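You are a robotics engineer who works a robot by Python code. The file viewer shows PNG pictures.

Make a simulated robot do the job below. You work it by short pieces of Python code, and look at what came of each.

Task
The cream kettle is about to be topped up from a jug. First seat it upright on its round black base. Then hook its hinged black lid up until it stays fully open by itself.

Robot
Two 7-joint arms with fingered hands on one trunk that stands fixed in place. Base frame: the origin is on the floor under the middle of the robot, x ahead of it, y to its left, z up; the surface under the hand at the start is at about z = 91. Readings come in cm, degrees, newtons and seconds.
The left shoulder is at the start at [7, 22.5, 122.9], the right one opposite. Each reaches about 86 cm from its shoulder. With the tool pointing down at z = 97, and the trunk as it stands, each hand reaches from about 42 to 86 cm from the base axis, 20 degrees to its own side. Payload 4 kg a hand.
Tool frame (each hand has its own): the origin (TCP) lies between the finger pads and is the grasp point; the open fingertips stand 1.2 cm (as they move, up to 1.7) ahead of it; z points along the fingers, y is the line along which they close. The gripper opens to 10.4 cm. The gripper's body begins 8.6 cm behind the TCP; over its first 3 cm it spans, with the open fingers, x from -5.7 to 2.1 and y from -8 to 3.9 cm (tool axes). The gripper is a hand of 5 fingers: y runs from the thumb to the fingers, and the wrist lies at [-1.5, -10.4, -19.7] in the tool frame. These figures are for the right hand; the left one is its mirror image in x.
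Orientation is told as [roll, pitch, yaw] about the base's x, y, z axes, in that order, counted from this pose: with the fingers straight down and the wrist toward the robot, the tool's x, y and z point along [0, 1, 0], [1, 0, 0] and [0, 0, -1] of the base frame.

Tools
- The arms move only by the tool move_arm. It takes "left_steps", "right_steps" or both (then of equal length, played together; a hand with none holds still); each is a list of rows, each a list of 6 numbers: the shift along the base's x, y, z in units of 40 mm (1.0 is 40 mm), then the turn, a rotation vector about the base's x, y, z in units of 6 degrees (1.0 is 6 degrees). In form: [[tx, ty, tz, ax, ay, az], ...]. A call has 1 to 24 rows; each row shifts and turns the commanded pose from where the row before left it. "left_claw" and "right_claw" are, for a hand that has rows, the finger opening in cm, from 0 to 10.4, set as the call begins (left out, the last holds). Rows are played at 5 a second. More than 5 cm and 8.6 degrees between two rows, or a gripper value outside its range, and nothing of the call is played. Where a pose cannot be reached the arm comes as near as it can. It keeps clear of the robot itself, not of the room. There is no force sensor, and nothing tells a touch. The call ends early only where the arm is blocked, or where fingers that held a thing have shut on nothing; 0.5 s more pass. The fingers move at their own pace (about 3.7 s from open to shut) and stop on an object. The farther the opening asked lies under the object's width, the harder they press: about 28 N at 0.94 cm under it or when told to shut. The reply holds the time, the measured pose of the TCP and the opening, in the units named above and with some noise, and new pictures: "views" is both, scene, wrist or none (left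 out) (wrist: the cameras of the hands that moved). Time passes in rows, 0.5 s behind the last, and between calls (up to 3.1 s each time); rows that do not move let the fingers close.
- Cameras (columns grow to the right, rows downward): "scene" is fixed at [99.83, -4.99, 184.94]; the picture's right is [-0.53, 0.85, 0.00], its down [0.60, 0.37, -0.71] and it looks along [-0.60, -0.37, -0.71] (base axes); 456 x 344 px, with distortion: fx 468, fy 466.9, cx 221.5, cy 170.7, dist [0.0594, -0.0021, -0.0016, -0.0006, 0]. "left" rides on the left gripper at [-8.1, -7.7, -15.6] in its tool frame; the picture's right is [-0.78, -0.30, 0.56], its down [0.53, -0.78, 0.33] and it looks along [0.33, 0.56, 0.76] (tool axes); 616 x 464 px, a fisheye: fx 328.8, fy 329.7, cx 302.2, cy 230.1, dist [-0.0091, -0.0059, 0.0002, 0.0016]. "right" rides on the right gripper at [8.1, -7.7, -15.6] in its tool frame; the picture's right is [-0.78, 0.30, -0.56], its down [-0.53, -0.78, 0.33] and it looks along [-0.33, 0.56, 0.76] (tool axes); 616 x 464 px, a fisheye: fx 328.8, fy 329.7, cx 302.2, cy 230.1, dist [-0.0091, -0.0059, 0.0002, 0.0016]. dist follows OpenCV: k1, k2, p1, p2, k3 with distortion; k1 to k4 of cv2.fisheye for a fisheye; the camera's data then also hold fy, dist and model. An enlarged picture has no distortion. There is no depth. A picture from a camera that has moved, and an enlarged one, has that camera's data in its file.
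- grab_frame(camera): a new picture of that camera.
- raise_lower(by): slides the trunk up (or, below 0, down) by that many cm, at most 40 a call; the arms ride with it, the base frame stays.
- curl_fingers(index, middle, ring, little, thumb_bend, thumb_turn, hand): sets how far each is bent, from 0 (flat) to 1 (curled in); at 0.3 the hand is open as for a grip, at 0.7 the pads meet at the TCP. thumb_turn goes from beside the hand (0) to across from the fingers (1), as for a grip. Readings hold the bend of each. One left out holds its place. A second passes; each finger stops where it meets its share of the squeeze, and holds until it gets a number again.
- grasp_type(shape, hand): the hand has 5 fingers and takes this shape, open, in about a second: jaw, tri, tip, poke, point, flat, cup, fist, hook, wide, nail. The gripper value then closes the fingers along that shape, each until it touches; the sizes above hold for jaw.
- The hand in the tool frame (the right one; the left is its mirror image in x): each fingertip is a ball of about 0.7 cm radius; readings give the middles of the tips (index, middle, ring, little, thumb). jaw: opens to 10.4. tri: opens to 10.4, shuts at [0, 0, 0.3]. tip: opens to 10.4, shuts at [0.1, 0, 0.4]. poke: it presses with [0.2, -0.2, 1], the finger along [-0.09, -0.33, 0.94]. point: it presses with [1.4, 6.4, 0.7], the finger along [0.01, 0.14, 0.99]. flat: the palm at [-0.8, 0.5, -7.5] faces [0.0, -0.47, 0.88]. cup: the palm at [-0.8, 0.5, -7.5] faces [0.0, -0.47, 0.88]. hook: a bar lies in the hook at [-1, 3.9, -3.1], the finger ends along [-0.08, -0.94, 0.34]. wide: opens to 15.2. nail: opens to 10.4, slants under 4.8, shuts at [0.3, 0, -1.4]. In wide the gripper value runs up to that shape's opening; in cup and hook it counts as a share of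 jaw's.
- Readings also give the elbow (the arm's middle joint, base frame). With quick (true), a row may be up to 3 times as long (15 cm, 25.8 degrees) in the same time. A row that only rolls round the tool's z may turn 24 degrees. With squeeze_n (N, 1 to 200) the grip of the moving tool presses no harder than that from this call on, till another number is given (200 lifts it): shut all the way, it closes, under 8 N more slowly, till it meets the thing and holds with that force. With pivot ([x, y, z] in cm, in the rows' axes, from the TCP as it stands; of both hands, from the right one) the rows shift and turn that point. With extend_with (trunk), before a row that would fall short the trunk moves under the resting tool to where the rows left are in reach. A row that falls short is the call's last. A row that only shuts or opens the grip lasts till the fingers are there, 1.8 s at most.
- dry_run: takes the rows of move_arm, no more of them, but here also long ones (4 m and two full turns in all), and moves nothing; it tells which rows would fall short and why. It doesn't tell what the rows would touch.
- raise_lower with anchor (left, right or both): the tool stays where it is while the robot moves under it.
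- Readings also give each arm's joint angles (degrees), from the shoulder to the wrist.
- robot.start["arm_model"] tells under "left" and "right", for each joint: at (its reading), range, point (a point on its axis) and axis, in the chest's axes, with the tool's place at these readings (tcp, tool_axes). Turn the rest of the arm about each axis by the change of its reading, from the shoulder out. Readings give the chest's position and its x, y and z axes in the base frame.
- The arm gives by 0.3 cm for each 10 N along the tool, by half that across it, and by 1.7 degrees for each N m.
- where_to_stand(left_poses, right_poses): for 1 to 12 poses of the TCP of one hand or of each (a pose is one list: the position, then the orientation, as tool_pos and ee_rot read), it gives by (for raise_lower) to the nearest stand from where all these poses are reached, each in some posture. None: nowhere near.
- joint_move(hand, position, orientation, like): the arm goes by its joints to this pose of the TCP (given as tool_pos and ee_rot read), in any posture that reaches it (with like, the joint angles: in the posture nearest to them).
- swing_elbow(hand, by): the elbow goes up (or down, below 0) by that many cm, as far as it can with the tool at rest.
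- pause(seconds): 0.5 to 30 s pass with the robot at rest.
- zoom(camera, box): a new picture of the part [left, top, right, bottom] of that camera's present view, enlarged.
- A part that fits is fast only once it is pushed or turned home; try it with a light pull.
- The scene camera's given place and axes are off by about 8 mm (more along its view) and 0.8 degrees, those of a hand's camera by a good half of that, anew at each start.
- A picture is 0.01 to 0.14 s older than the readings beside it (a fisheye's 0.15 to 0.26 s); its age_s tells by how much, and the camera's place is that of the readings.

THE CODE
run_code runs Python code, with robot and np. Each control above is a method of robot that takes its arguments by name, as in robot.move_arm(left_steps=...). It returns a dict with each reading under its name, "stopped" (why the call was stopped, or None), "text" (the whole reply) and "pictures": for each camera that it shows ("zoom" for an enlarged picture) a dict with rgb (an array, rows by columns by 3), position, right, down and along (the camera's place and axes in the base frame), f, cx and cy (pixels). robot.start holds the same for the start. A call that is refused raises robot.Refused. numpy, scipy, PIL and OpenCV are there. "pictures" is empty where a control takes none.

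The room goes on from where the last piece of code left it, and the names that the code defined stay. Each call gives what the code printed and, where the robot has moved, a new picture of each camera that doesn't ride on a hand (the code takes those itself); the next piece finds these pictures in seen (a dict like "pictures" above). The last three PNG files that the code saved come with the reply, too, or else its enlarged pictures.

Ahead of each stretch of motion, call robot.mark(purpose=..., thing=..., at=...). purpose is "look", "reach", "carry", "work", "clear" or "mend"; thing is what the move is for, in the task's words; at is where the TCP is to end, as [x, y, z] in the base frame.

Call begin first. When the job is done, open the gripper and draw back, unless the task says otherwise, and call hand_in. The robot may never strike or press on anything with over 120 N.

Request:
begin()

```text
The code runs in /workdir/runs/start0.
t: 0.0
left_tool_pos: [50.87, -1.58, 137.21]
left_ee_rot: [0.0, 0.0, -0.1]
left_gripper_width: 10.36
left_shape: jaw
left_bend: [0.3, 0.3, 0.3, 0.3, 0.3, 0.97]
left_fingertips: [[-0.6, 5.81, 0.34], [1.1, 5.9, 0.5], [2.83, 6.03, 0.01], [4.3, 5.67, -1.87], [0.01, -5.91, 0.16]]
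left_joint angles: [126.8, 10.7, -76.8, 76.6, -93.3, 102.7, -114.4]
left_elbow: [33.14, 26.66, 143.09]
right_tool_pos: [35.69, -42.31, 140.88]
right_ee_rot: [0.0, 0.1, -0.1]
right_gripper_width: 10.37
right_shape: jaw
right_bend: [0.3, 0.3, 0.3, 0.3, 0.3, 0.97]
right_fingertips: [[0.56, 5.77, 0.34], [-1.17, 5.91, 0.33], [-2.81, 5.91, 0.05], [-4.34, 5.61, -1.89], [0.06, -5.86, 0.23]]
right_joint angles: [20.4, 121.5, 24.3, 93.1, 120.4, -92.8, 15.2]
right_elbow: [2.46, -50.12, 140.37]
trunk travel left (down, up): [-72.4, 21.6]
chest position: [-0.01, -0.04, 122.84]
chest axes: [[1.0, 0.0, -0.0002], [0.0, 1.0, 0.0002], [0.0002, -0.0002, 1.0]]
at 0 s; pictures: scene
```

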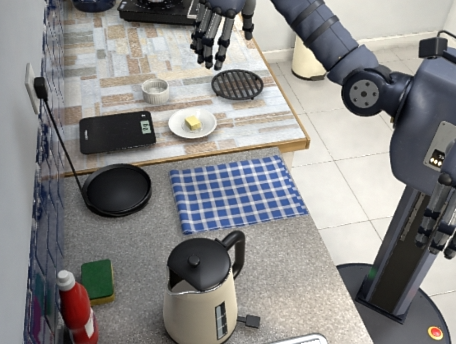

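```python
from PIL import Image
import json
print({k:(v if k not in('pictures','text') else '...') for k,v in robot.start.items()})
def save(p,name,s=1):
    im=Image.fromarray(np.asarray(p['rgb']).astype(np.uint8))
    if s!=1: im=im.resize((int(im.width*s),int(im.height*s)),Image.LANCZOS)
    im.save(name)
S0=robot.grab_frame(camera='scene')['pictures']['scene']
print({k:v for k,v in S0.items() if k!='rgb'})
save(S0,'s.png',2.5)
L0=robot.grab_frame(camera='left')['pictures']['left'];save(L0,'l.png',1.5)
R0=robot.grab_frame(camera='right')['pictures']['right'];save(R0,'r.png',1.5)
print({k:v for k,v in L0.items() if k!='rgb'})
```

```text
{'stopped': None, 'text': '...', 't': 0.0, 'left_tool_pos': [50.87, -1.58, 137.21], 'left_ee_rot': [0.0, 0.0, -0.1], 'left_gripper_width': 10.36, 'left_shape': 'jaw', 'left_bend': [0.3, 0.3, 0.3, 0.3, 0.3, 0.97], 'left_fingertips': [[-0.6, 5.81, 0.34], [1.1, 5.9, 0.5], [2.83, 6.03, 0.01], [4.3, 5.67, -1.87], [0.01, -5.91, 0.16]], 'left_joint angles': [126.8, 10.7, -76.8, 76.6, -93.3, 102.7, -114.4], 'left_elbow': [33.14, 26.66, 143.09], 'right_tool_pos': [35.69, -42.31, 140.88], 'right_ee_rot': [0.0, 0.1, -0.1], 'right_gripper_width': 10.37, 'right_shape': 'jaw', 'right_bend': [0.3, 0.3, 0.3, 0.3, 0.3, 0.97], 'right_fingertips': [[0.56, 5.77, 0.34], [-1.17, 5.91, 0.33], [-2.81, 5.91, 0.05], [-4.34, 5.61, -1.89], [0.06, -5.86, 0.23]], 'right_joint angles': [20.4, 121.5, 24.3, 93.1, 120.4, -92.8, 15.2], 'right_elbow': [2.46, -50.12, 140.37], 'trunk travel left (down, up)': [-72.4, 21.6], 'chest position': [-0.01, -0.04, 122.84], 'chest axes': [[1.0, 0.0, -0.0002], [0.0, 1.0, 0.0002], [0.0002, -0.0002, 1.0]], 'pictures': '...', 'arm_model': {'left': {'at': [126.76, 10.67, -76.82, 76.6, -93.32, 102.72, -114.43], 'range': [[-66.0, 170.0],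 [-23.0, 147.0], [-147.0, 147.0], [2.0, 144.0], [-164.0, 164.0], [-115.0, 115.0], [-172.0, 172.0]], 'point': [[6.98, 15.52, 0.0], [6.98, 22.52, 0.0], [14.78, 24.36, 5.83], [32.98, 26.72, 20.0], [36.39, 18.72, 25.16], [40.4, 0.0, 34.0], [43.71, 0.0, 29.6]], 'axis': [[0.0, -1.0, 0.0002], [-0.5986, 0.0001, 0.8011], [-0.7872, -0.1853, -0.5882], [0.6166, -0.2242, -0.7547], [-0.1902, 0.8878, -0.4191], [0.7269, 0.4143, 0.5477], [-0.6018, 0.0001, 0.7986]], 'slides': [False, False, False, False, False, False, False], 'tcp': [50.84, -1.5, 14.27], 'tool_axes': [[-0.0006, 1.0, -0.0006], [1.0, 0.0006, 0.0], [0.0, -0.0006, -1.0]]}, 'right': {'at': [20.4, 121.55, 24.35, 93.13, 120.36, -92.8, 15.19], 'range': [[-66.0, 170.0], [-23.0, 147.0], [-147.0, 147.0], [2.0, 144.0], [-164.0, 164.0], [-115.0, 115.0], [-172.0, 172.0]], 'point': [[6.98, -15.48, 0.01], [6.98, -22.48, 0.01], [5.18, -30.91, 4.87], [2.42, -50.17, 17.49], [9.48, -49.24, 24.69], [25.08, -43.72, 37.74], [28.39, -43.72, 33.35]], 'axis': [[0.0, -1.0, 0.0002], [-0.9372, -0.0001, -0.3488], [-0.1825, -0.8521, 0.4905], [-0.6572, 0.4768, 0.5838], [0.7402, 0.2621, 0.6192], [0.2095, -0.965, 0.1581], [0.602, -0.0001, -0.7985]], 'slides': [False, False, False, False, False, False, False], 'tcp': [35.53, -42.22, 18.02], 'tool_axes': [[-0.0002, 1.0, -0.0003], [1.0, 0.0002, 0.0002], [0.0002, -0.0003, -1.0]]}}}
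{'position': array([ 99.83,  -4.99, 184.94]), 'right': array([-0.5272,  0.8497,  0.    ]), 'down': array([ 0.6012,  0.373 , -0.7067]), 'along': array([-0.6005, -0.3726, -0.7075]), 'f': 468.0, 'cx': 221.5, 'cy': 170.7, 'fy': 466.9, 'dist': array([ 0.0594, -0.0021, -0.0016, -0.0006,  0.    ]), 'model': 'radial', 'age_s': 0.031}
{'position': array([ 43.09,  -9.63, 152.63]), 'right': array([-0.2966, -0.7754, -0.5575]), 'down': array([-0.7774,  0.5351, -0.3306]), 'along': array([ 0.5547,  0.3353, -0.7615]), 'f': 328.8, 'cx': 302.2, 'cy': 230.1, 'fy': 329.7, 'dist': array([-0.0091, -0.0059,  0.0002,  0.0016]), 'model': 'fisheye', 'age_s': 0.244}
at 0 s; pictures: s.png, l.png, r.png
```

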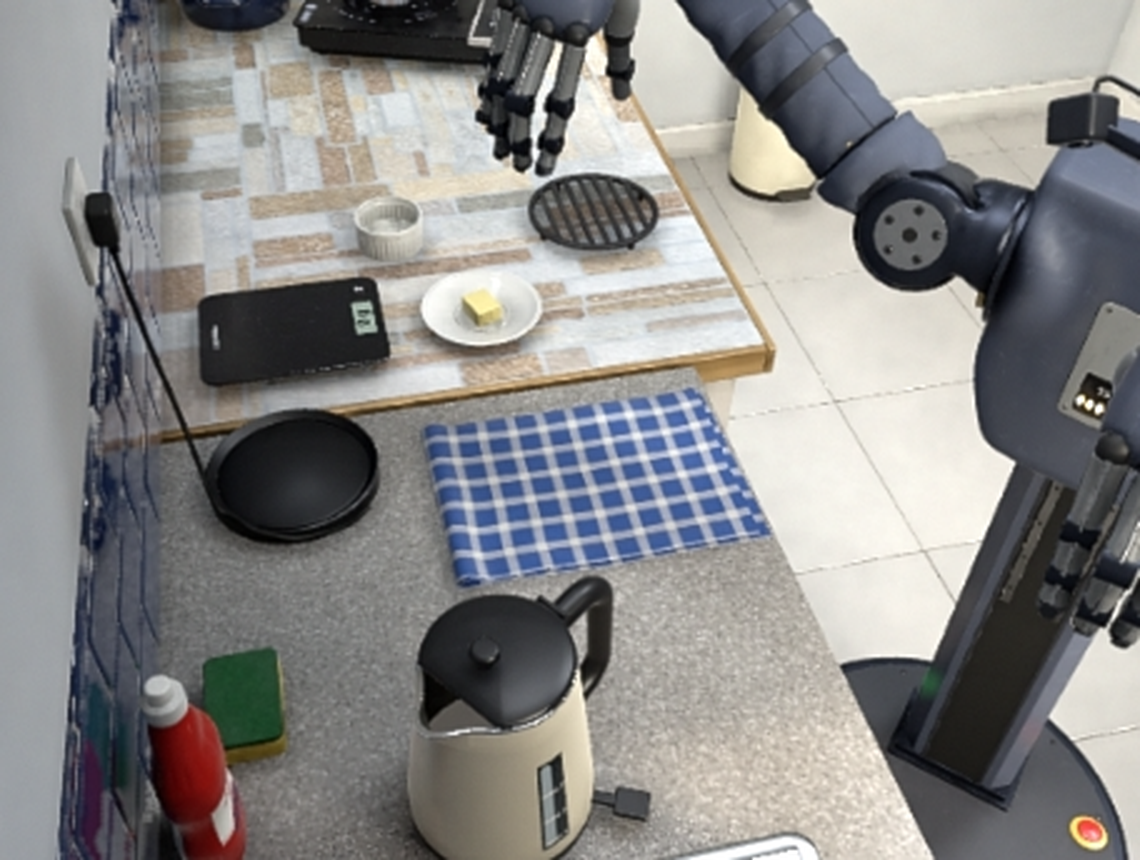

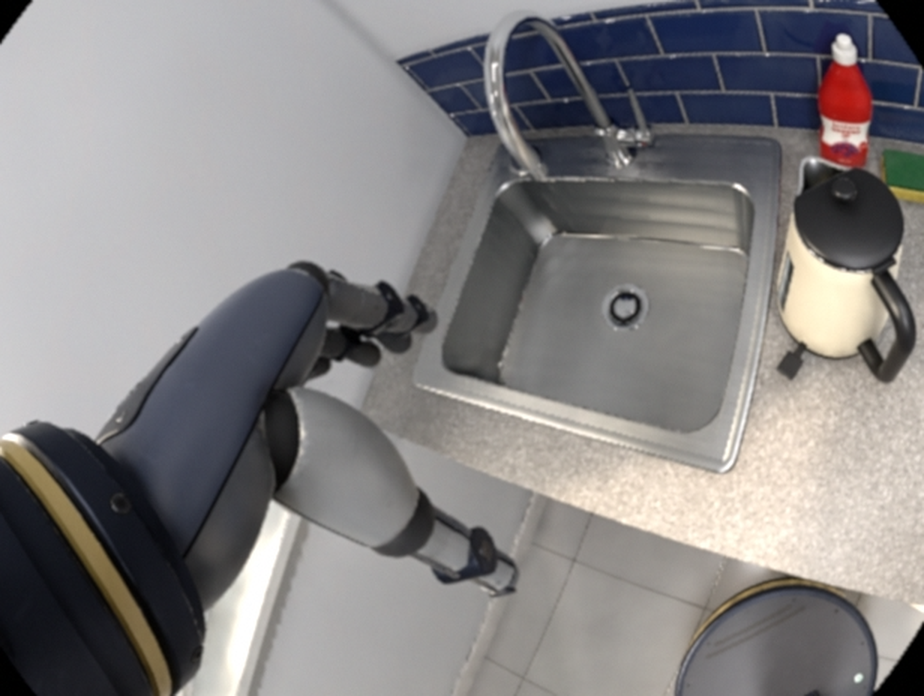

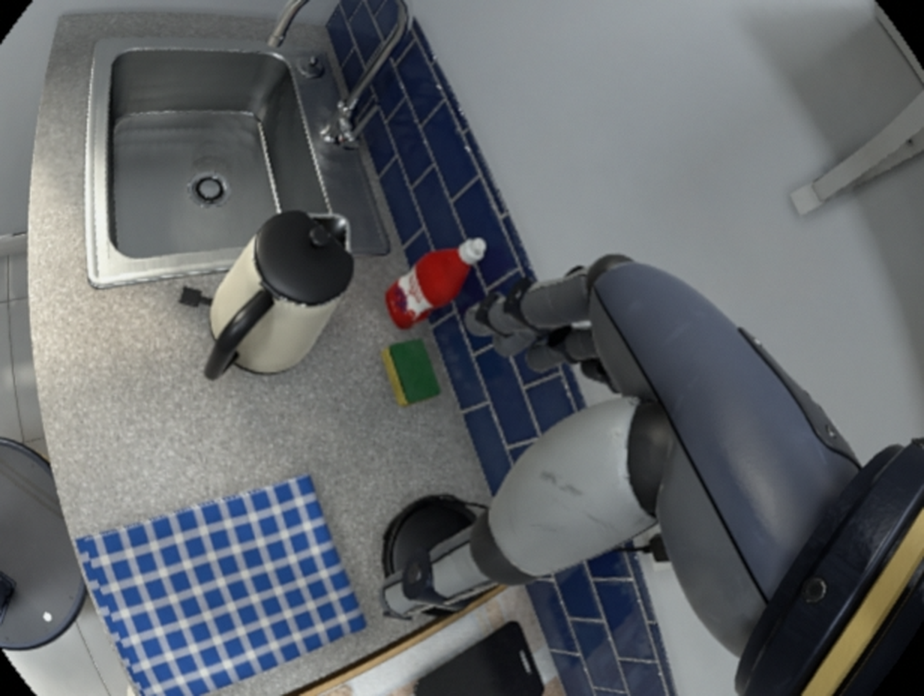

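```python
Zs=robot.zoom(camera='scene',box=[150,220,270,344])['pictures']['zoom']
Zl=robot.zoom(camera='left',box=[485,90,616,265])['pictures']['zoom']
Zr=robot.zoom(camera='right',box=[110,125,250,265])['pictures']['zoom']
for n,z in (('zs',Zs),('zl',Zl),('zr',Zr)):
    save(z,n+'.png'); print(z['rgb'].shape,{k:v for k,v in z.items() if k!='rgb'})
```

```text
(347, 456, 3) {'position': array([ 99.83,  -4.99, 184.94]), 'right': array([-0.5272,  0.8497,  0.    ]), 'down': array([ 0.6012,  0.373 , -0.7067]), 'along': array([-0.6005, -0.3726, -0.7075]), 'f': 1316.7, 'cx': 260.1, 'cy': -139.0, 'age_s': 0.031}
(616, 616, 3) {'position': array([ 43.09,  -9.63, 152.63]), 'right': array([-0.2966, -0.7754, -0.5575]), 'down': array([-0.7774,  0.5351, -0.3306]), 'along': array([ 0.5547,  0.3353, -0.7615]), 'f': 613.0, 'cx': -384.5, 'cy': 480.9, 'age_s': 0.244}
(616, 616, 3) {'position': array([ 27.7 , -34.04, 156.31]), 'right': array([ 0.295 , -0.7766,  0.5566]), 'down': array([-0.777 , -0.534 , -0.3333]), 'along': array([ 0.5562, -0.3342, -0.761 ]), 'f': 1154.7, 'cx': 801.5, 'cy': 456.7, 'age_s': 0.226}
at 0 s; pictures: zs.png, zl.png, zr.png
```

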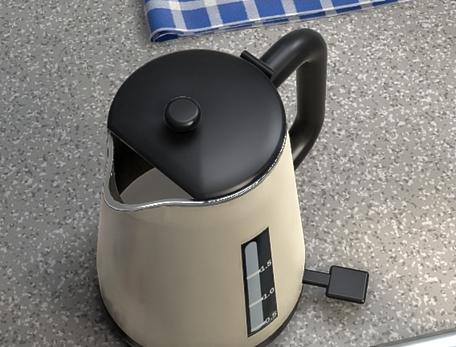

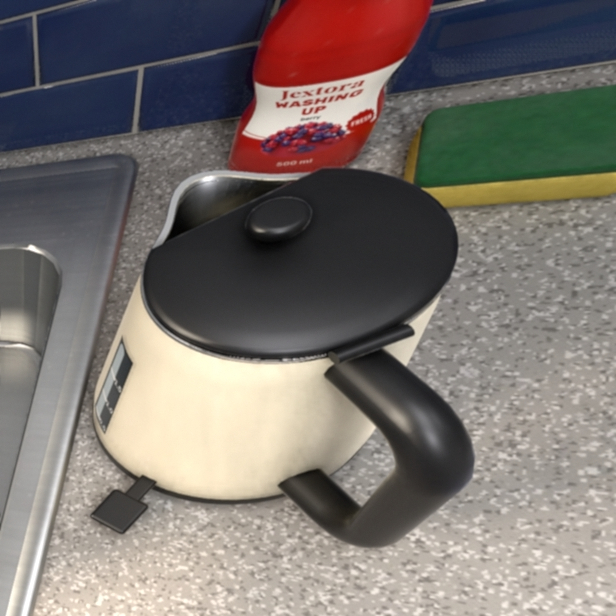

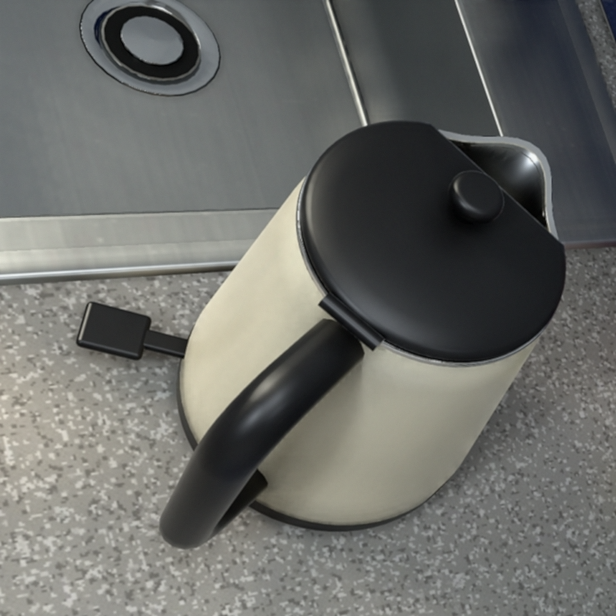

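```python
import cv2
np.set_printoptions(precision=2,suppress=True)
def ray(p,u,v):
    m=p.get('model'); f=p['f']; fy=p.get('fy',f)
    K=np.array([[f,0,p['cx']],[0,fy,p['cy']],[0,0,1.]])
    pt=np.array([[[u,v]]],float)
    if m=='fisheye': x,y=cv2.fisheye.undistortPoints(pt,K,np.array(p['dist'],float))[0,0]
    elif m: x,y=cv2.undistortPoints(pt,K,np.array(p['dist'],float))[0,0]
    else: x,y=(u-p['cx'])/f,(v-p['cy'])/fy
    d=x*np.array(p['right'])+y*np.array(p['down'])+np.array(p['along'])
    return np.array(p['position'],float),d/np.linalg.norm(d)
def proj(p,P):
    P=np.atleast_2d(np.array(P,float))-p['position']
    c=np.stack([P@p['right'],P@p['down'],P@p['along']],1)
    m=p.get('model'); f=p['f']; fy=p.get('fy',f)
    K=np.array([[f,0,p['cx']],[0,fy,p['cy']],[0,0,1.]])
    z3=np.zeros(3)
    if m=='fisheye': return cv2.fisheye.projectPoints(c[None],z3,z3,K,np.array(p['dist'],float))[0].reshape(-1,2)
    return cv2.projectPoints(c,z3,z3,K,np.array(p['dist'],float) if m else np.zeros(5))[0].reshape(-1,2)
def onz(p,u,v,z):
    o,d=ray(p,u,v); return o+d*(z-o[2])/d[2]
def tri(obs):
    A=np.zeros((3,3));b=np.zeros(3);rs=[ray(*o) for o in obs]
    for o,d in rs:
        M=np.eye(3)-np.outer(d,d);A+=M;b+=M@o
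    P=np.linalg.solve(A,b)
    return P,np.array([np.linalg.norm(np.cross(P-o,d)) for o,d in rs])
print('knob',tri([(Zs,182,111),(Zl,279,216),(Zr,478,194)]))
print('switch',tri([(Zs,348,282),(Zl,120,510),(Zr,113,329)]))
print('hingeA',tri([(Zs,273,75),(Zl,333,357),(Zr,326,300)]))
print('hingeB',tri([(Zs,244,53),(Zl,412,330),(Zr,379,342)]))
print('lidcorner A',tri([(Zs,195,198),(Zl,150,250),(Zr,432,125)]))
print('lidcorner B',tri([(Zs,108,128),(Zl,322,169),(Zr,563,247)]))
print('spout',tri([(Zs,108,204),(Zl,185,180),(Zr,541,148)]))
Zb=robot.zoom(camera='scene',box=[70,150,166,226])['pictures']['zoom'];save(Zb,'zb.png',2)
Zb2=robot.zoom(camera='right',box=[240,315,350,425])['pictures']['zoom'];save(Zb2,'zb2.png')
Zs2=robot.zoom(camera='scene',box=[160,225,256,300])['pictures']['zoom'];save(Zs2,'zs2.png',2)
```

```text
knob (array([ 61.31, -34.03, 113.23]), array([0.89, 0.66, 0.34]))
switch (array([ 56.06, -23.36,  93.09]), array([0.97, 0.43, 0.72]))
hingeA (array([ 54.18, -31.49, 110.62]), array([0.88, 0.67, 0.41]))
hingeB (array([ 53.68, -34.19, 110.72]), array([0.82, 0.55, 0.38]))
lidcorner A (array([ 64.93, -30.6 , 110.81]), array([0.96, 0.73, 0.31]))
lidcorner B (array([ 63.63, -38.56, 110.64]), array([0.85, 0.65, 0.31]))
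spout (array([ 68.08, -35.12, 110.36]), array([1.04, 0.88, 0.21]))
at 0 s; pictures: zb.png, zb2.png, zs2.png
```

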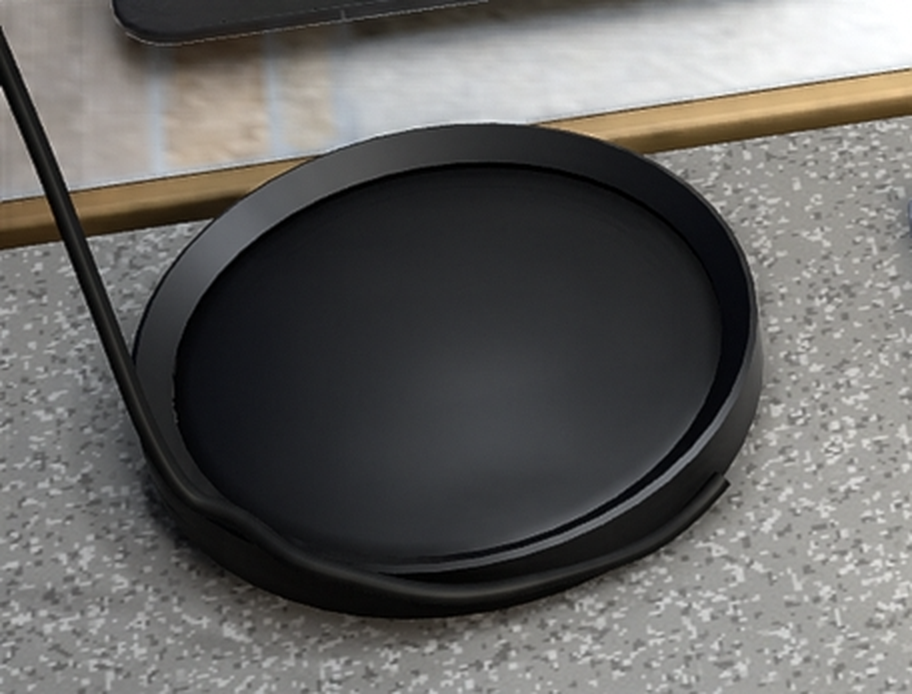

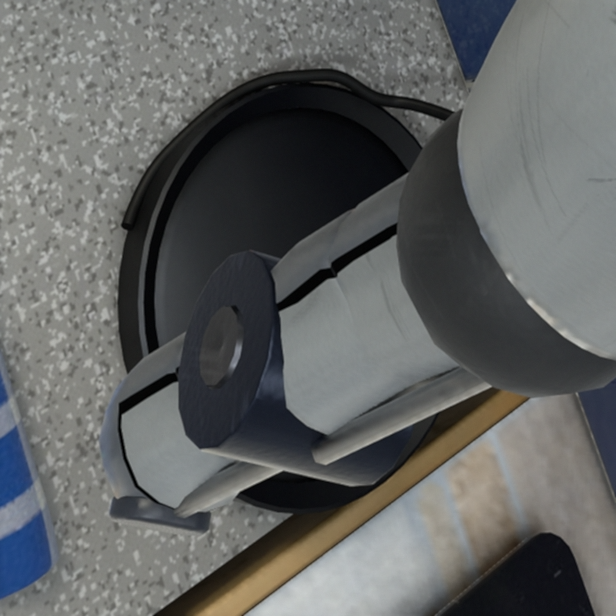

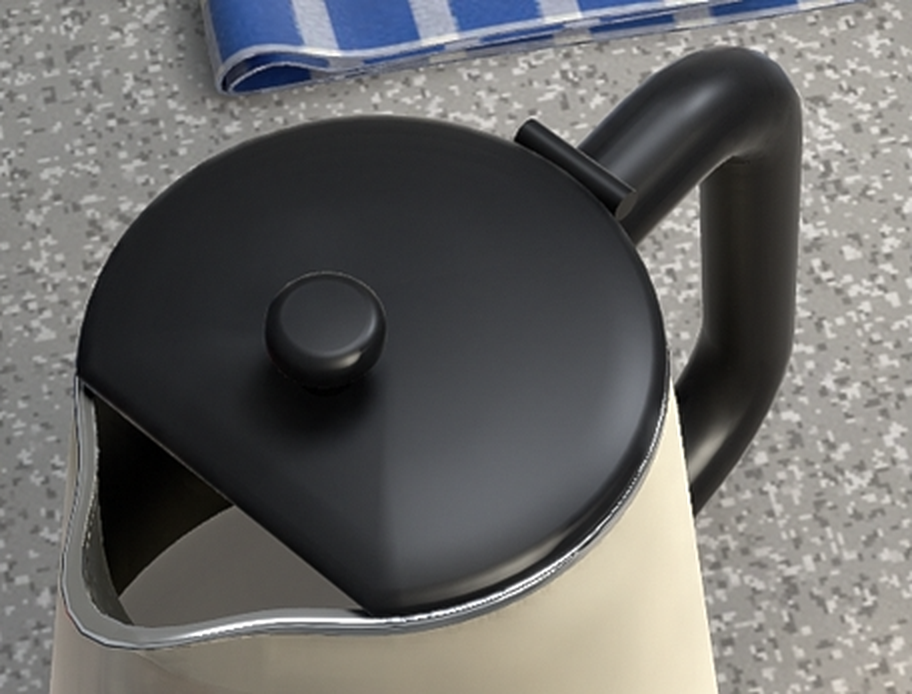

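```python
def topview(p,z,xr=(0,110),yr=(-120,30),s=6):
    xs=np.arange(xr[1],xr[0],-1/s); ys=np.arange(yr[1],yr[0],-1/s)
    X,Y=np.meshgrid(xs,ys,indexing='ij')
    P=np.stack([X.ravel(),Y.ravel(),np.full(X.size,z)],1)
    uv=proj(p,P).astype(np.float32)
    im=cv2.remap(np.asarray(p['rgb']).astype(np.uint8),uv[:,0].reshape(X.shape),uv[:,1].reshape(X.shape),cv2.INTER_CUBIC)
    im=np.ascontiguousarray(im)
    for x in range(int(np.ceil(xr[0]/10)*10),xr[1],10):
        r=int((xr[1]-x)*s);cv2.line(im,(0,r),(im.shape[1],r),(255,255,0),1);cv2.putText(im,str(x),(2,r-2),0,.45,(255,0,0),1)
    for y in range(int(np.ceil(yr[0]/10)*10),yr[1],10):
        c=int((yr[1]-y)*s);cv2.line(im,(c,0),(c,im.shape[0]),(255,255,0),1);cv2.putText(im,str(y),(c+2,12),0,.45,(255,0,0),1)
    return im
Image.fromarray(topview(S0,91)).save('t1.png')
Image.fromarray(topview(R0,91)).save('t2.png')
Image.fromarray(topview(L0,91)).save('t3.png')
```

```text
at 0 s; pictures: t1.png, t2.png, t3.png
```

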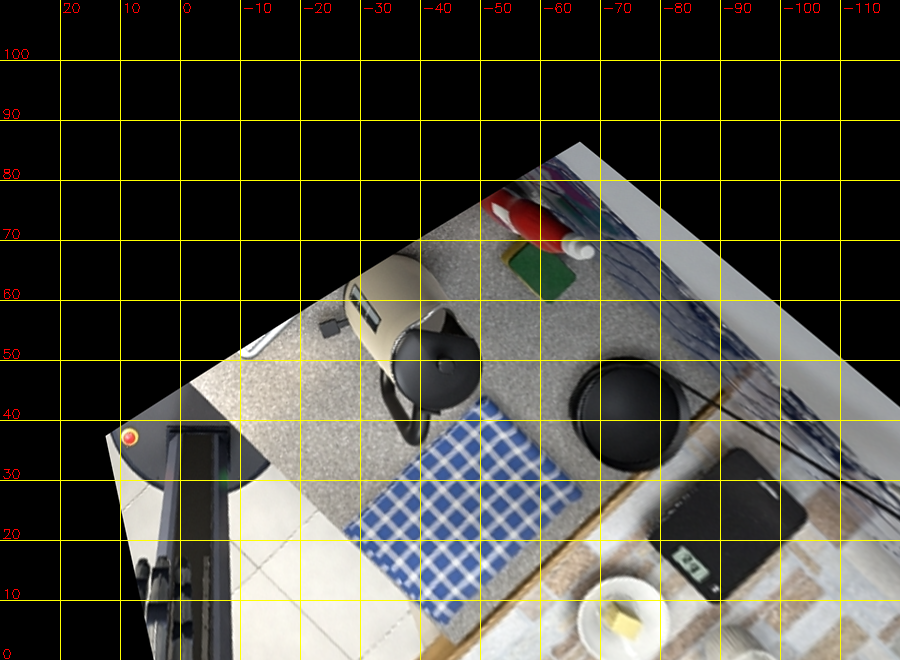

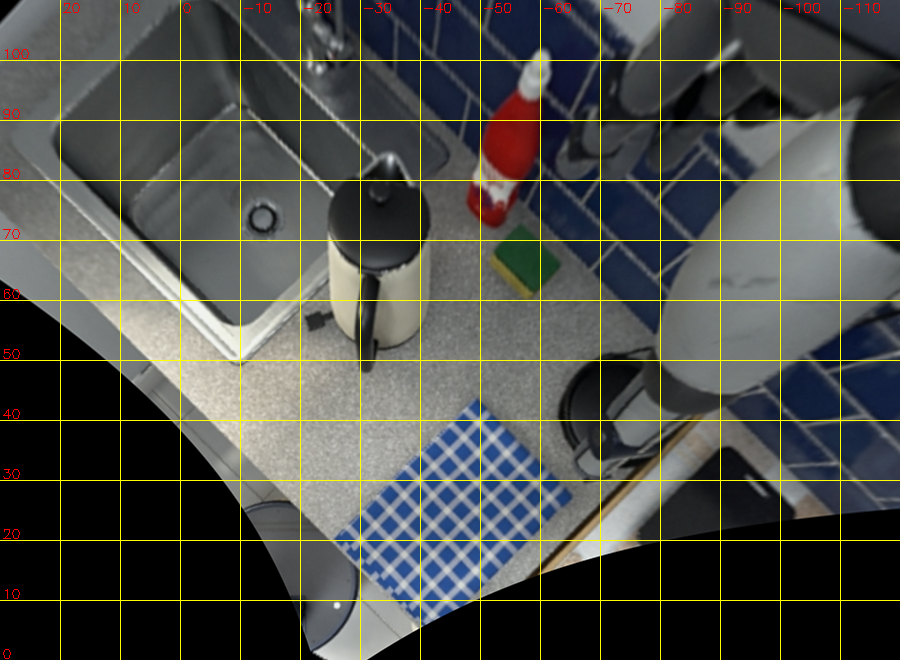

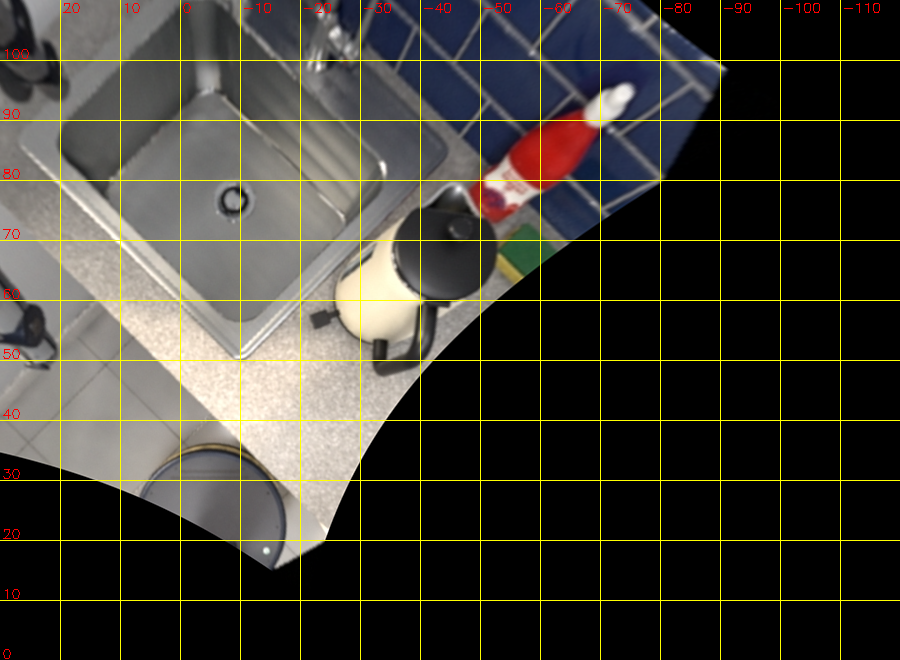

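```python
from scipy.spatial.transform import Rotation as Rot
R0m=np.array([[0,1,0],[1,0,0],[0,0,-1.]]).T
def Rtool(rpy): return Rot.from_euler('xyz',rpy,degrees=True).as_matrix()@R0m
def rpy_of(R): return Rot.from_matrix(R@R0m.T).as_euler('xyz',degrees=True)
def pose(r,h): return np.array(r[h+'_tool_pos'],float),Rtool(r[h+'_ee_rot'])
def tips(r,h):
    p,R=pose(r,h); return p+np.array(r[h+'_fingertips'])@R.T
def draw(p,pts,name,s=2,lines=(),rad=3):
    im=np.ascontiguousarray(cv2.resize(np.asarray(p['rgb']).astype(np.uint8),None,fx=s,fy=s,interpolation=cv2.INTER_CUBIC))
    if len(pts):
        for uv in proj(p,pts):
            cv2.circle(im,tuple(np.round((uv+.5)*s-.5).astype(int).tolist()),rad,(255,0,0),1)
    for l in lines:
        uv=(proj(p,l)+.5)*s-.5
        cv2.polylines(im,[np.round(uv*16).astype(np.int32)],False,(0,255,0),1,cv2.LINE_AA,4)
    Image.fromarray(im).save(name)
st=robot.start
Za=robot.zoom(camera='scene',box=[180,5,268,75])['pictures']['zoom'];draw(Za,tips(st,'right'),'a.png')
Zc=robot.zoom(camera='scene',box=[380,205,456,265])['pictures']['zoom'];draw(Zc,tips(st,'left'),'b.png')
Zd=robot.zoom(camera='right',box=[295,165,415,285])['pictures']['zoom'];draw(Zd,tips(st,'right'),'c.png',1.5)
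```

```text
at 0 s; pictures: a.png, b.png, c.png
```

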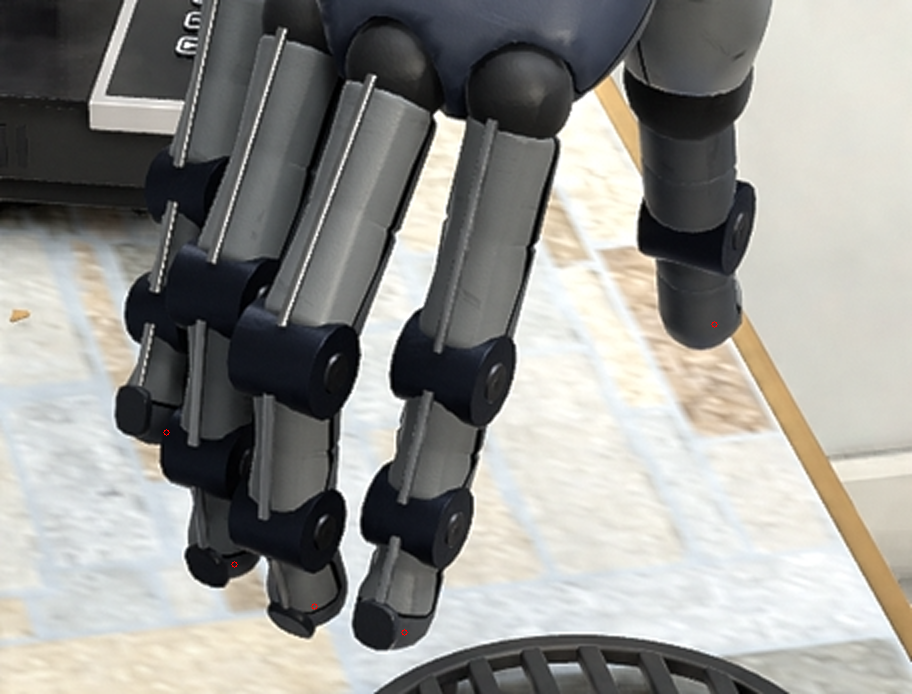

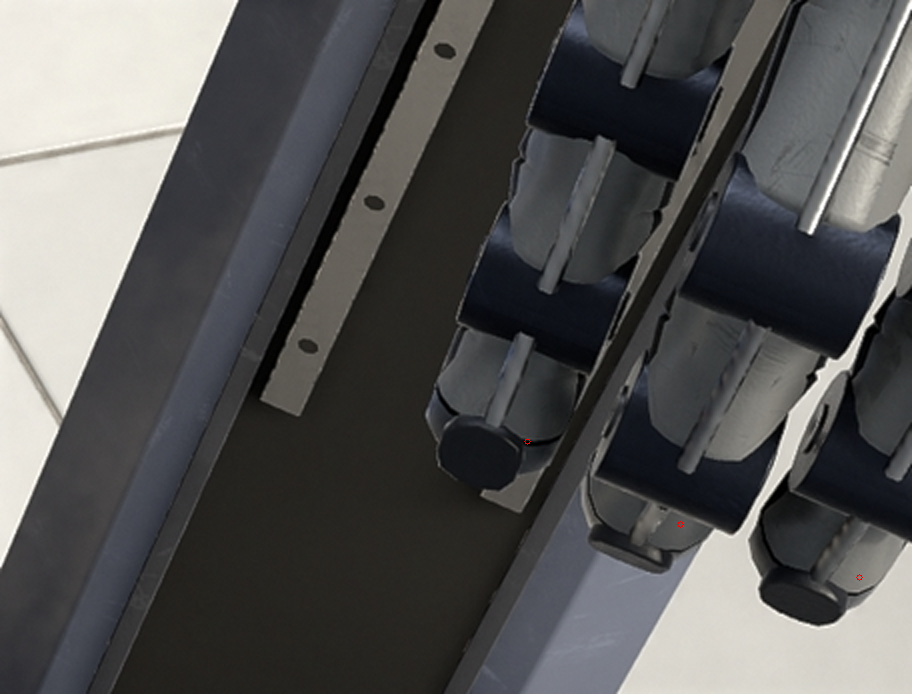

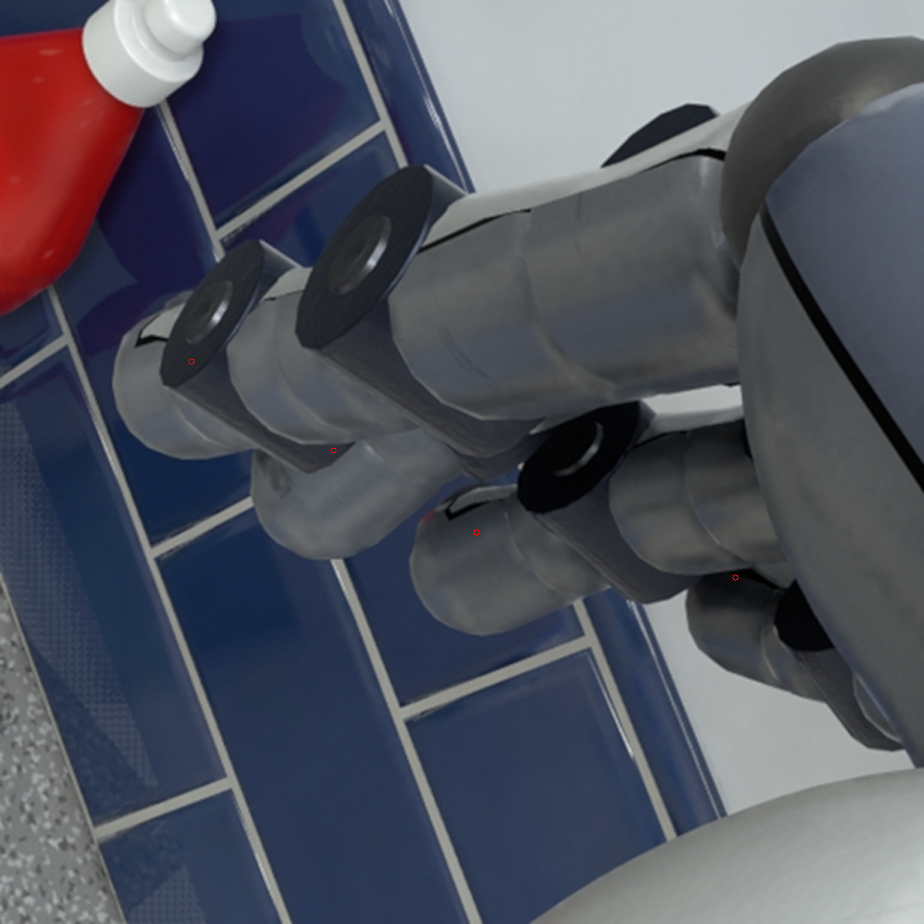

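```python
draw(Zb2,tips(st,'right'),'a.png',1.5)
Ze=robot.zoom(camera='left',box=[190,165,310,285])['pictures']['zoom'];draw(Ze,tips(st,'left'),'b.png',1.5)
Zf=robot.zoom(camera='left',box=[260,315,370,425])['pictures']['zoom'];draw(Zf,tips(st,'left'),'c.png',1.5)
r=robot.grab_frame(camera='right');print(r['text'], r.keys())
```

```text
taken dict_keys(['stopped', 'text', 'taken', 'pictures'])
at 0 s; pictures: a.png, b.png, c.png
```

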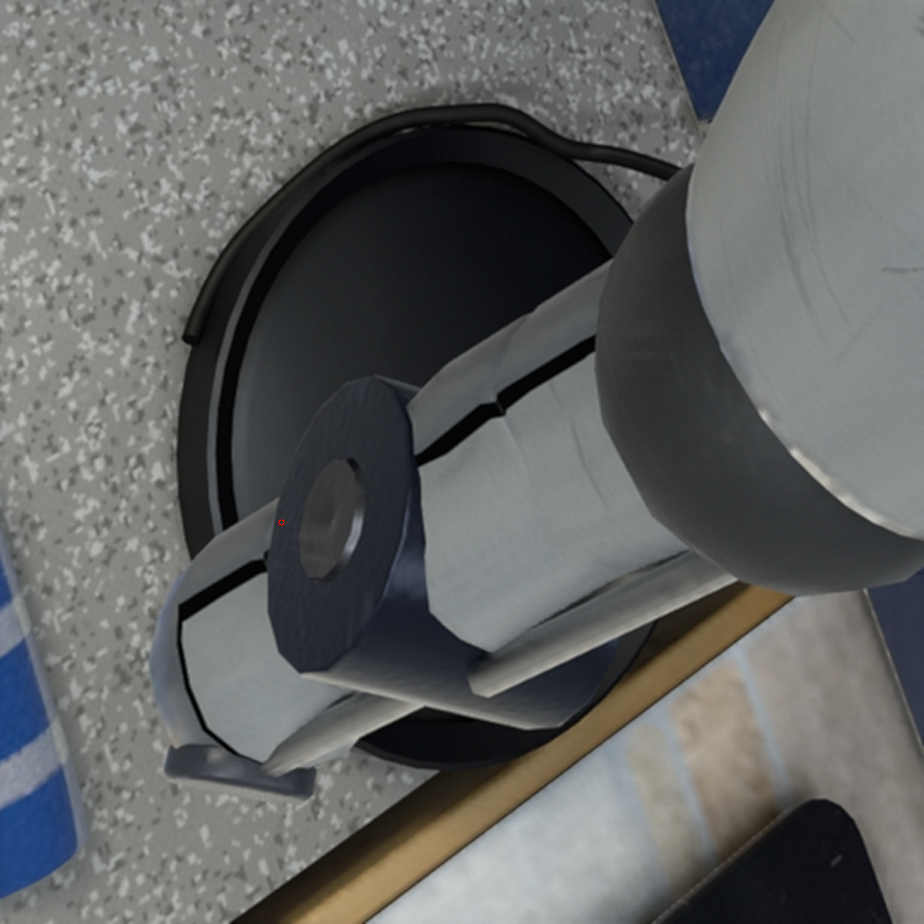

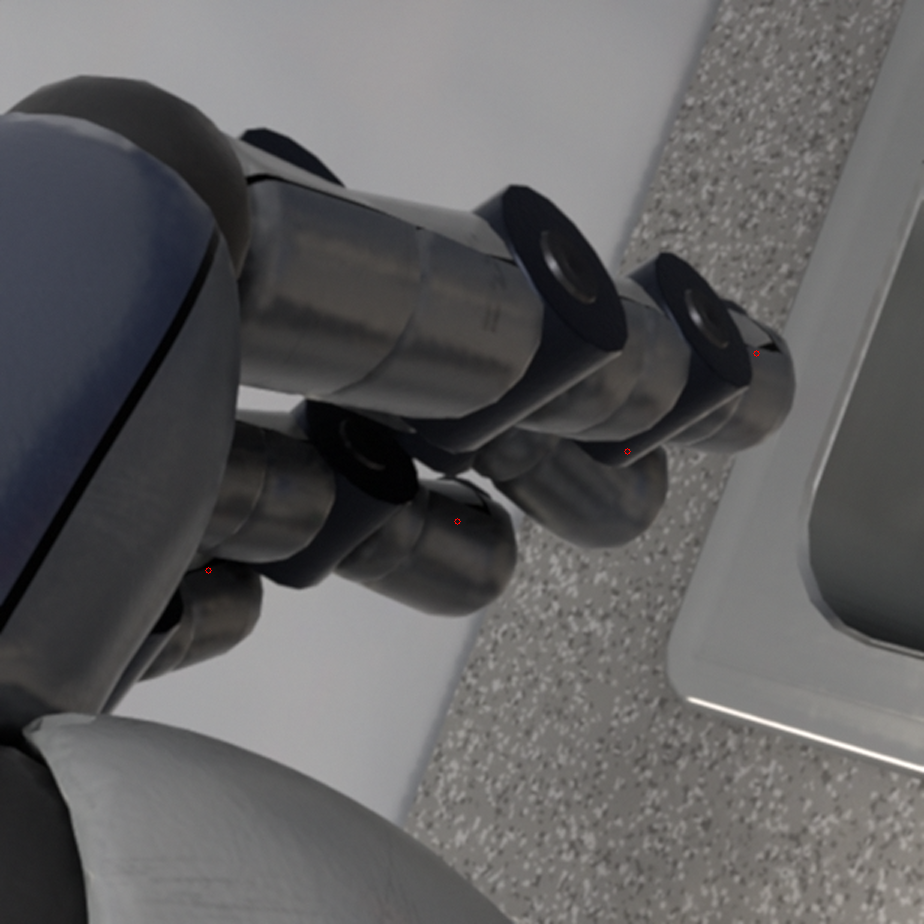

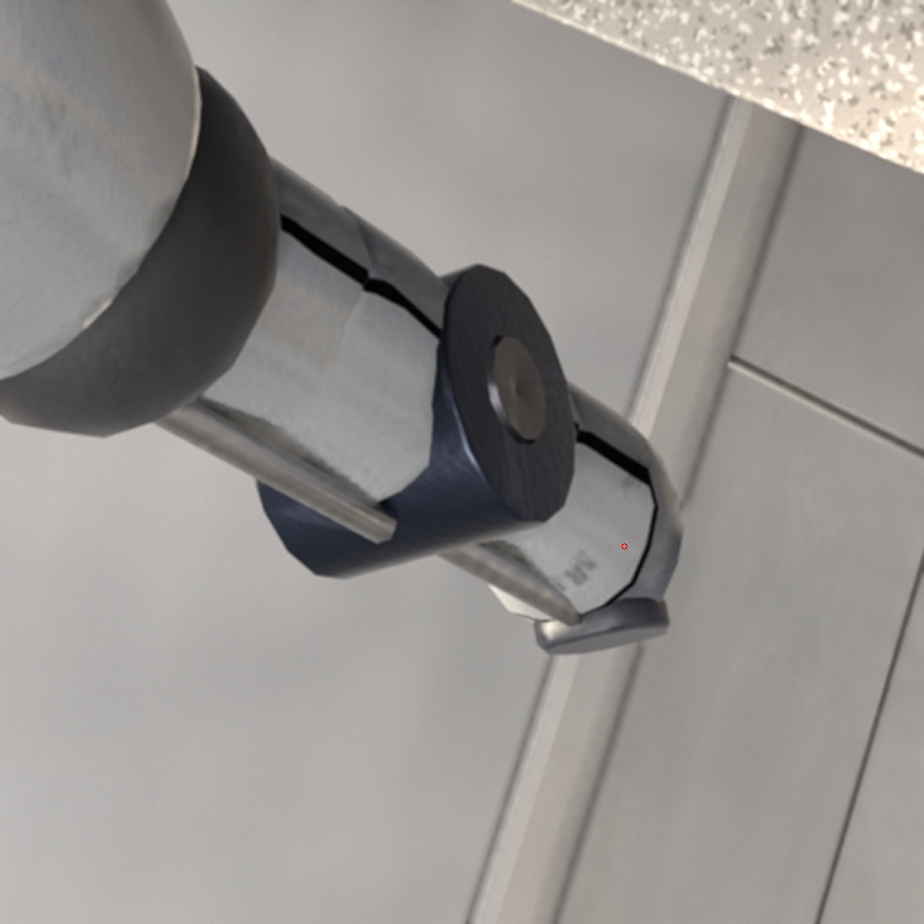

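```python
def patch(p,c,half,s=20,z=91):
    g=np.arange(-half,half+1e-6,1/s)
    X,Y=np.meshgrid(c[0]+g,c[1]+g,indexing='ij')
    uv=proj(p,np.stack([X.ravel(),Y.ravel(),np.full(X.size,z)],1)).astype(np.float32)
    im=cv2.cvtColor(np.asarray(p['rgb']).astype(np.uint8),cv2.COLOR_RGB2GRAY).astype(np.float32)
    im=cv2.remap(im,uv[:,0].reshape(X.shape),uv[:,1].reshape(X.shape),cv2.INTER_CUBIC,borderValue=128)
    return cv2.GaussianBlur(im,(0,0),1.5)-cv2.GaussianBlur(im,(0,0),10)
def zoomat(cam,full,P,hw):
    u,v=proj(full,P)[0];H,W=full['rgb'].shape[:2]
    if not(8<u<W-8 and 8<v<H-8): return None
    b=[max(0,int(u-hw)),max(0,int(v-hw)),min(W,int(u+hw)),min(H,int(v+hw))]
    return robot.zoom(camera=cam,box=b)['pictures']['zoom']
def match(pa,pb,c,z=91,h1=2.5,h2=6):
    a=patch(pa,c,h1,z=z);b=patch(pb,c,h2,z=z)
    m=cv2.matchTemplate(b,a,cv2.TM_CCOEFF_NORMED);_,mx,_,loc=cv2.minMaxLoc(m)
    d=(np.array([loc[1],loc[0]])-(m.shape[0]-1)/2)/20
    return mx,d
fulls={'scene':S0,'left':L0,'right':R0}
tracks=[]
for c in [(44,-10),(36,-18),(46,-20),(30,-27),(40,-27),(52,-57),(56,-68),(42,-58),(20,-63),(70,-45),(58,5),(66,14),(53,-20),(59,-52)]:
    P=[c[0],c[1],91];zr=zoomat('right',R0,P,45)
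    if zr is None: continue
    t=[('right',zr,*proj(zr,P)[0])]
    for cam in('scene','left'):
        z=zoomat(cam,fulls[cam],P,38 if cam=='scene' else 45)
        if z is None: continue
        mx,d=match(zr,z,c);print(c,cam,round(mx,2),d)
        if mx>.55:t.append((cam,z,*proj(z,[c[0]+d[0],c[1]+d[1],91])[0]))
    if len(t)>1:tracks.append(t)
save(S0,'a.png')
```

```text
(44, -10) scene 0.93 [ 1.15 -1.55]
(44, -10) left 0.87 [ 0.85 -0.25]
(36, -18) scene 0.95 [ 1.3  -1.45]
(36, -18) left 0.93 [ 1.05 -0.15]
(46, -20) scene 0.93 [ 1.1  -1.45]
(46, -20) left 0.94 [ 0.9  -0.05]
(30, -27) scene 0.94 [ 1.4  -1.35]
(40, -27) scene 0.95 [ 1.2  -1.35]
(40, -27) left 0.96 [1.   0.05]
(52, -57) scene 0.97 [ 1.  -1.4]
(56, -68) scene 0.97 [ 1.   -1.55]
(42, -58) scene 0.96 [ 1.1  -1.35]
(20, -63) scene 0.9 [ 1.4  -1.15]
(70, -45) scene 0.97 [ 0.9 -1.5]
(70, -45) left 0.17 [2.55 0.75]
(58, 5) left 0.93 [ 0.5  -0.55]
(66, 14) left 0.9 [ 0.25 -0.75]
(53, -20) scene 0.68 [ 1.05 -1.45]
(53, -20) left 0.72 [ 0.75 -0.05]
(59, -52) scene 0.97 [ 0.95 -1.45]
at 0 s; pictures: a.png
```

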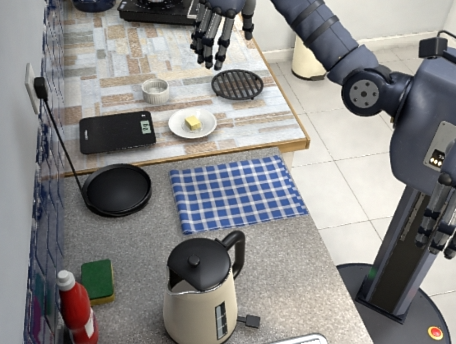

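```python
from scipy.optimize import least_squares
def corr(p,x):
    q=dict(p);R=np.stack([p['right'],p['down'],p['along']],1)
    q['position']=np.array(p['position'])+R@x[:3]
    R2=R@Rot.from_rotvec(np.radians(x[3:6])).as_matrix()
    q['right'],q['down'],q['along']=R2.T
    return q
tr,tl=tips(st,'right'),tips(st,'left')
def un(u,v,s):return ((u+.5)/s-.5,(v+.5)/s-.5)
known=[('scene',Za,*un(395,611,2),tr[0]),('scene',Za,*un(700,308,2),tr[4]),('scene',Za,*un(308,590,2),tr[1]),
('scene',Zc,*un(500,410,2),tl[0]),('scene',Zc,*un(657,490,2),tl[1]),('scene',Zc,*un(820,543,2),tl[2]),
('right',Zd,*un(187,385,1.5),tr[0]),('right',Zd,*un(326,485,1.5),tr[1]),('right',Zd,*un(483,562,1.5),tr[2]),('right',Zb2,*un(265,645,1.5),tr[4]),
('left',Ze,*un(724,380,1.5),tl[0]),('left',Ze,*un(598,478,1.5),tl[1]),('left',Ze,*un(450,548,1.5),tl[2]),('left',Zf,*un(580,520,1.5),tl[4])]
free=[[('scene',Zs,182,111),('left',Zl,279,216),('right',Zr,478,194)],
[('scene',Zs,348,282),('left',Zl,120,510),('right',Zr,113,329)],
[('scene',Zs,273,75),('left',Zl,333,357),('right',Zr,326,300)],
[('scene',Zs,244,53),('left',Zl,412,330),('right',Zr,379,342)],
[('scene',Zs,108,128),('left',Zl,322,169),('right',Zr,563,247)]]
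idx={'scene':0,'left':6,'right':12}
sig=np.array([.5,.5,1.2,.5,.5,.5]+[.3,.3,.8,.3,.3,.3]*2)
def rres(p,u,v,P):
    o,d=ray(p,u,v);return np.cross(P-o,d)
def res(x):
    out=[x[:18]/sig,[(x[18]-91)/1.]]
    C=lambda c,p:corr(p,x[idx[c]:idx[c]+6])
    for c,p,u,v,P in known: out.append(rres(C(c,p),u,v,P)/.15)
    for t in tracks:
        Ps=np.array([onz(C(c,p),u,v,x[18]) for c,p,u,v in t]);out.append(((Ps-Ps.mean(0))[:,:2]/.04).ravel())
    for t in free:
        ob=[(C(c,p),u,v) for c,p,u,v in t];P,_=tri(ob)
        for o in ob:out.append(rres(*o,P)/.15)
    return np.concatenate(out)
sol=least_squares(res,np.r_[np.zeros(18),91]);X=sol.x
print(X[:18].reshape(3,6),X[18],sol.cost,len(sol.fun));print(np.sqrt(np.diag(np.linalg.inv(sol.jac.T@sol.jac))))
def C(c,p):return corr(p,X[idx[c]:idx[c]+6])
for t in free:print(tri([(C(c,p),u,v) for c,p,u,v in t]))
for c,p,u,v,P in known:print(c,rres(C(c,p),u,v,P))
```

```text
[[-0.38  1.01  0.    0.44  0.54 -0.56]
 [ 0.27 -0.15 -0.73  0.21 -0.02  0.07]
 [-0.04 -0.27  0.9   0.02  0.37 -0.22]] 90.93615696526189 11.915513277336485 172
[0.19 0.13 0.19 0.09 0.12 0.1  0.1  0.1  0.14 0.17 0.17 0.11 0.08 0.09
 0.1  0.13 0.1  0.1  0.18]
(array([ 61.25, -34.16, 113.42]), array([0.03, 0.05, 0.03]))
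(array([ 56.04, -23.53,  93.44]), array([0.04, 0.07, 0.03]))
(array([ 54.15, -31.63, 110.89]), array([0.06, 0.1 , 0.08]))
(array([ 53.64, -34.29, 111.04]), array([0.04, 0.07, 0.08]))
(array([ 63.54, -38.63, 110.9 ]), array([0.05, 0.01, 0.06]))
scene [ 0.02  0.01 -0.03]
scene [-0.06  0.04  0.06]
scene [ 0.09 -0.06 -0.07]
scene [ 0.01  0.02 -0.01]
scene [ 0.04  0.07 -0.03]
scene [-0.06  0.01  0.05]
right [-0.   -0.01  0.01]
right [ 0.04  0.07 -0.01]
right [-0.   -0.02  0.01]
right [-0.11  0.05 -0.04]
left [ 0.05 -0.05  0.01]
left [ 0.07 -0.04  0.04]
left [-0.04  0.06  0.  ]
left [-0.03 -0.02 -0.02]
at 0 s; pictures: none, as the robot has not moved
```

```python
ZC=X[18]
def circ(c,r,z,n=90):
    a=np.linspace(0,2*np.pi,n);return np.stack([c[0]+r*np.cos(a),c[1]+r*np.sin(a),np.full(n,z)],1)
def fitc(obs,x0,z=None):
    def f(x):
        zz=x[3] if z is None else z
        return [np.linalg.norm(onz(p,u,v,zz)[:2]-x[:2])-x[2] for p,u,v in obs]
    s=least_squares(f,x0);return s.x,np.std(s.fun)
cZb,cZb2=C('scene',Zb),C('right',Zb2)
o=[(cZb,*un(u,v,2)) for u,v in [(135,355),(160,280),(215,212),(300,160),(400,130),(480,123),(560,128),(650,160),(720,225),(752,300),(745,370),(700,445),(620,510),(520,555),(400,572)]]
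o+=[(cZb2,*un(u,v,1.5)) for u,v in [(208,470),(221,365),(268,252),(340,168),(430,126),(520,135),(590,175),(632,220)]]
b1=fitc(o,[41,-73,9,93]);print('rim',b1)
o=[(cZb,*un(u,v,2)) for u,v in [(175,380),(200,305),(270,230),(370,180),(480,163),(580,175),(670,225),(718,300)]]
o+=[(cZb2,*un(u,v,1.5)) for u,v in [(440,162),(520,175),(575,215),(610,257),(380,177)]]
b2=fitc(o,[41,-73,8,92]);print('inner',b2)
draw(cZb,[],'a.png',2,[circ(b1[0],*b1[0][2:]),circ(b2[0],*b2[0][2:]),circ(b1[0],b1[0][2],ZC)])
cZs,cZl,cZr,cZs2=C('scene',Zs),C('left',Zl),C('right',Zr),C('scene',Zs2)
o=[(cZr,u,v) for u,v in [(177,385),(181,420),(193,452),(262,515),(300,528),(340,531),(380,525),(410,511)]]+[(cZl,u,v) for u,v in [(95,430),(108,455),(130,477),(180,497),(230,502),(275,497)]]+[(cZs,u,v) for u,v in [(303,312),(285,343),(112,325)]]
k1=fitc(o,[60,-34,8,91]);print('kettle bottom',k1, fitc(o,[60,-34,8,91],ZC))
o=[(cZr,u,v) for u,v in [(301,220),(312,165),(360,128),(400,121),(565,275),(548,328),(500,357),(450,362),(400,349),(315,272)]]+[(cZl,u,v) for u,v in [(143,280),(160,322),(210,352),(270,359),(440,290),(458,245),(440,203),(390,175)]]+[(cZs2,*un(u,v,2)) for u,v in [(80,340),(120,240),(220,155),(330,118),(430,115),(650,280),(665,380),(620,490),(530,570),(440,607)]]
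k2=fitc(o,[60,-34,6,111]);print('lid',k2)
draw(cZr,[],'b.png',1.5,[circ(k1[0],*k1[0][2:]),circ(k2[0],*k2[0][2:])])
draw(cZl,[],'c.png',1.5,[circ(k1[0],*k1[0][2:]),circ(k2[0],*k2[0][2:])])
```

```text
rim (array([ 41.65, -72.9 ,   9.03,  93.11]), np.float64(0.06924019186071706))
inner (array([ 41.66, -72.73,   7.9 ,  92.56]), np.float64(0.02807654222253822))
kettle bottom (array([ 60.16, -33.92,   7.87,  90.97]), np.float64(0.22940119242305443)) (array([ 60.16, -33.93,   7.87,  91.  ]), np.float64(0.2294193023339351))
lid (array([ 59.94, -33.98,   5.94, 110.84]), np.float64(0.06803580629260626))
at 0 s; pictures: a.png, b.png, c.png
```

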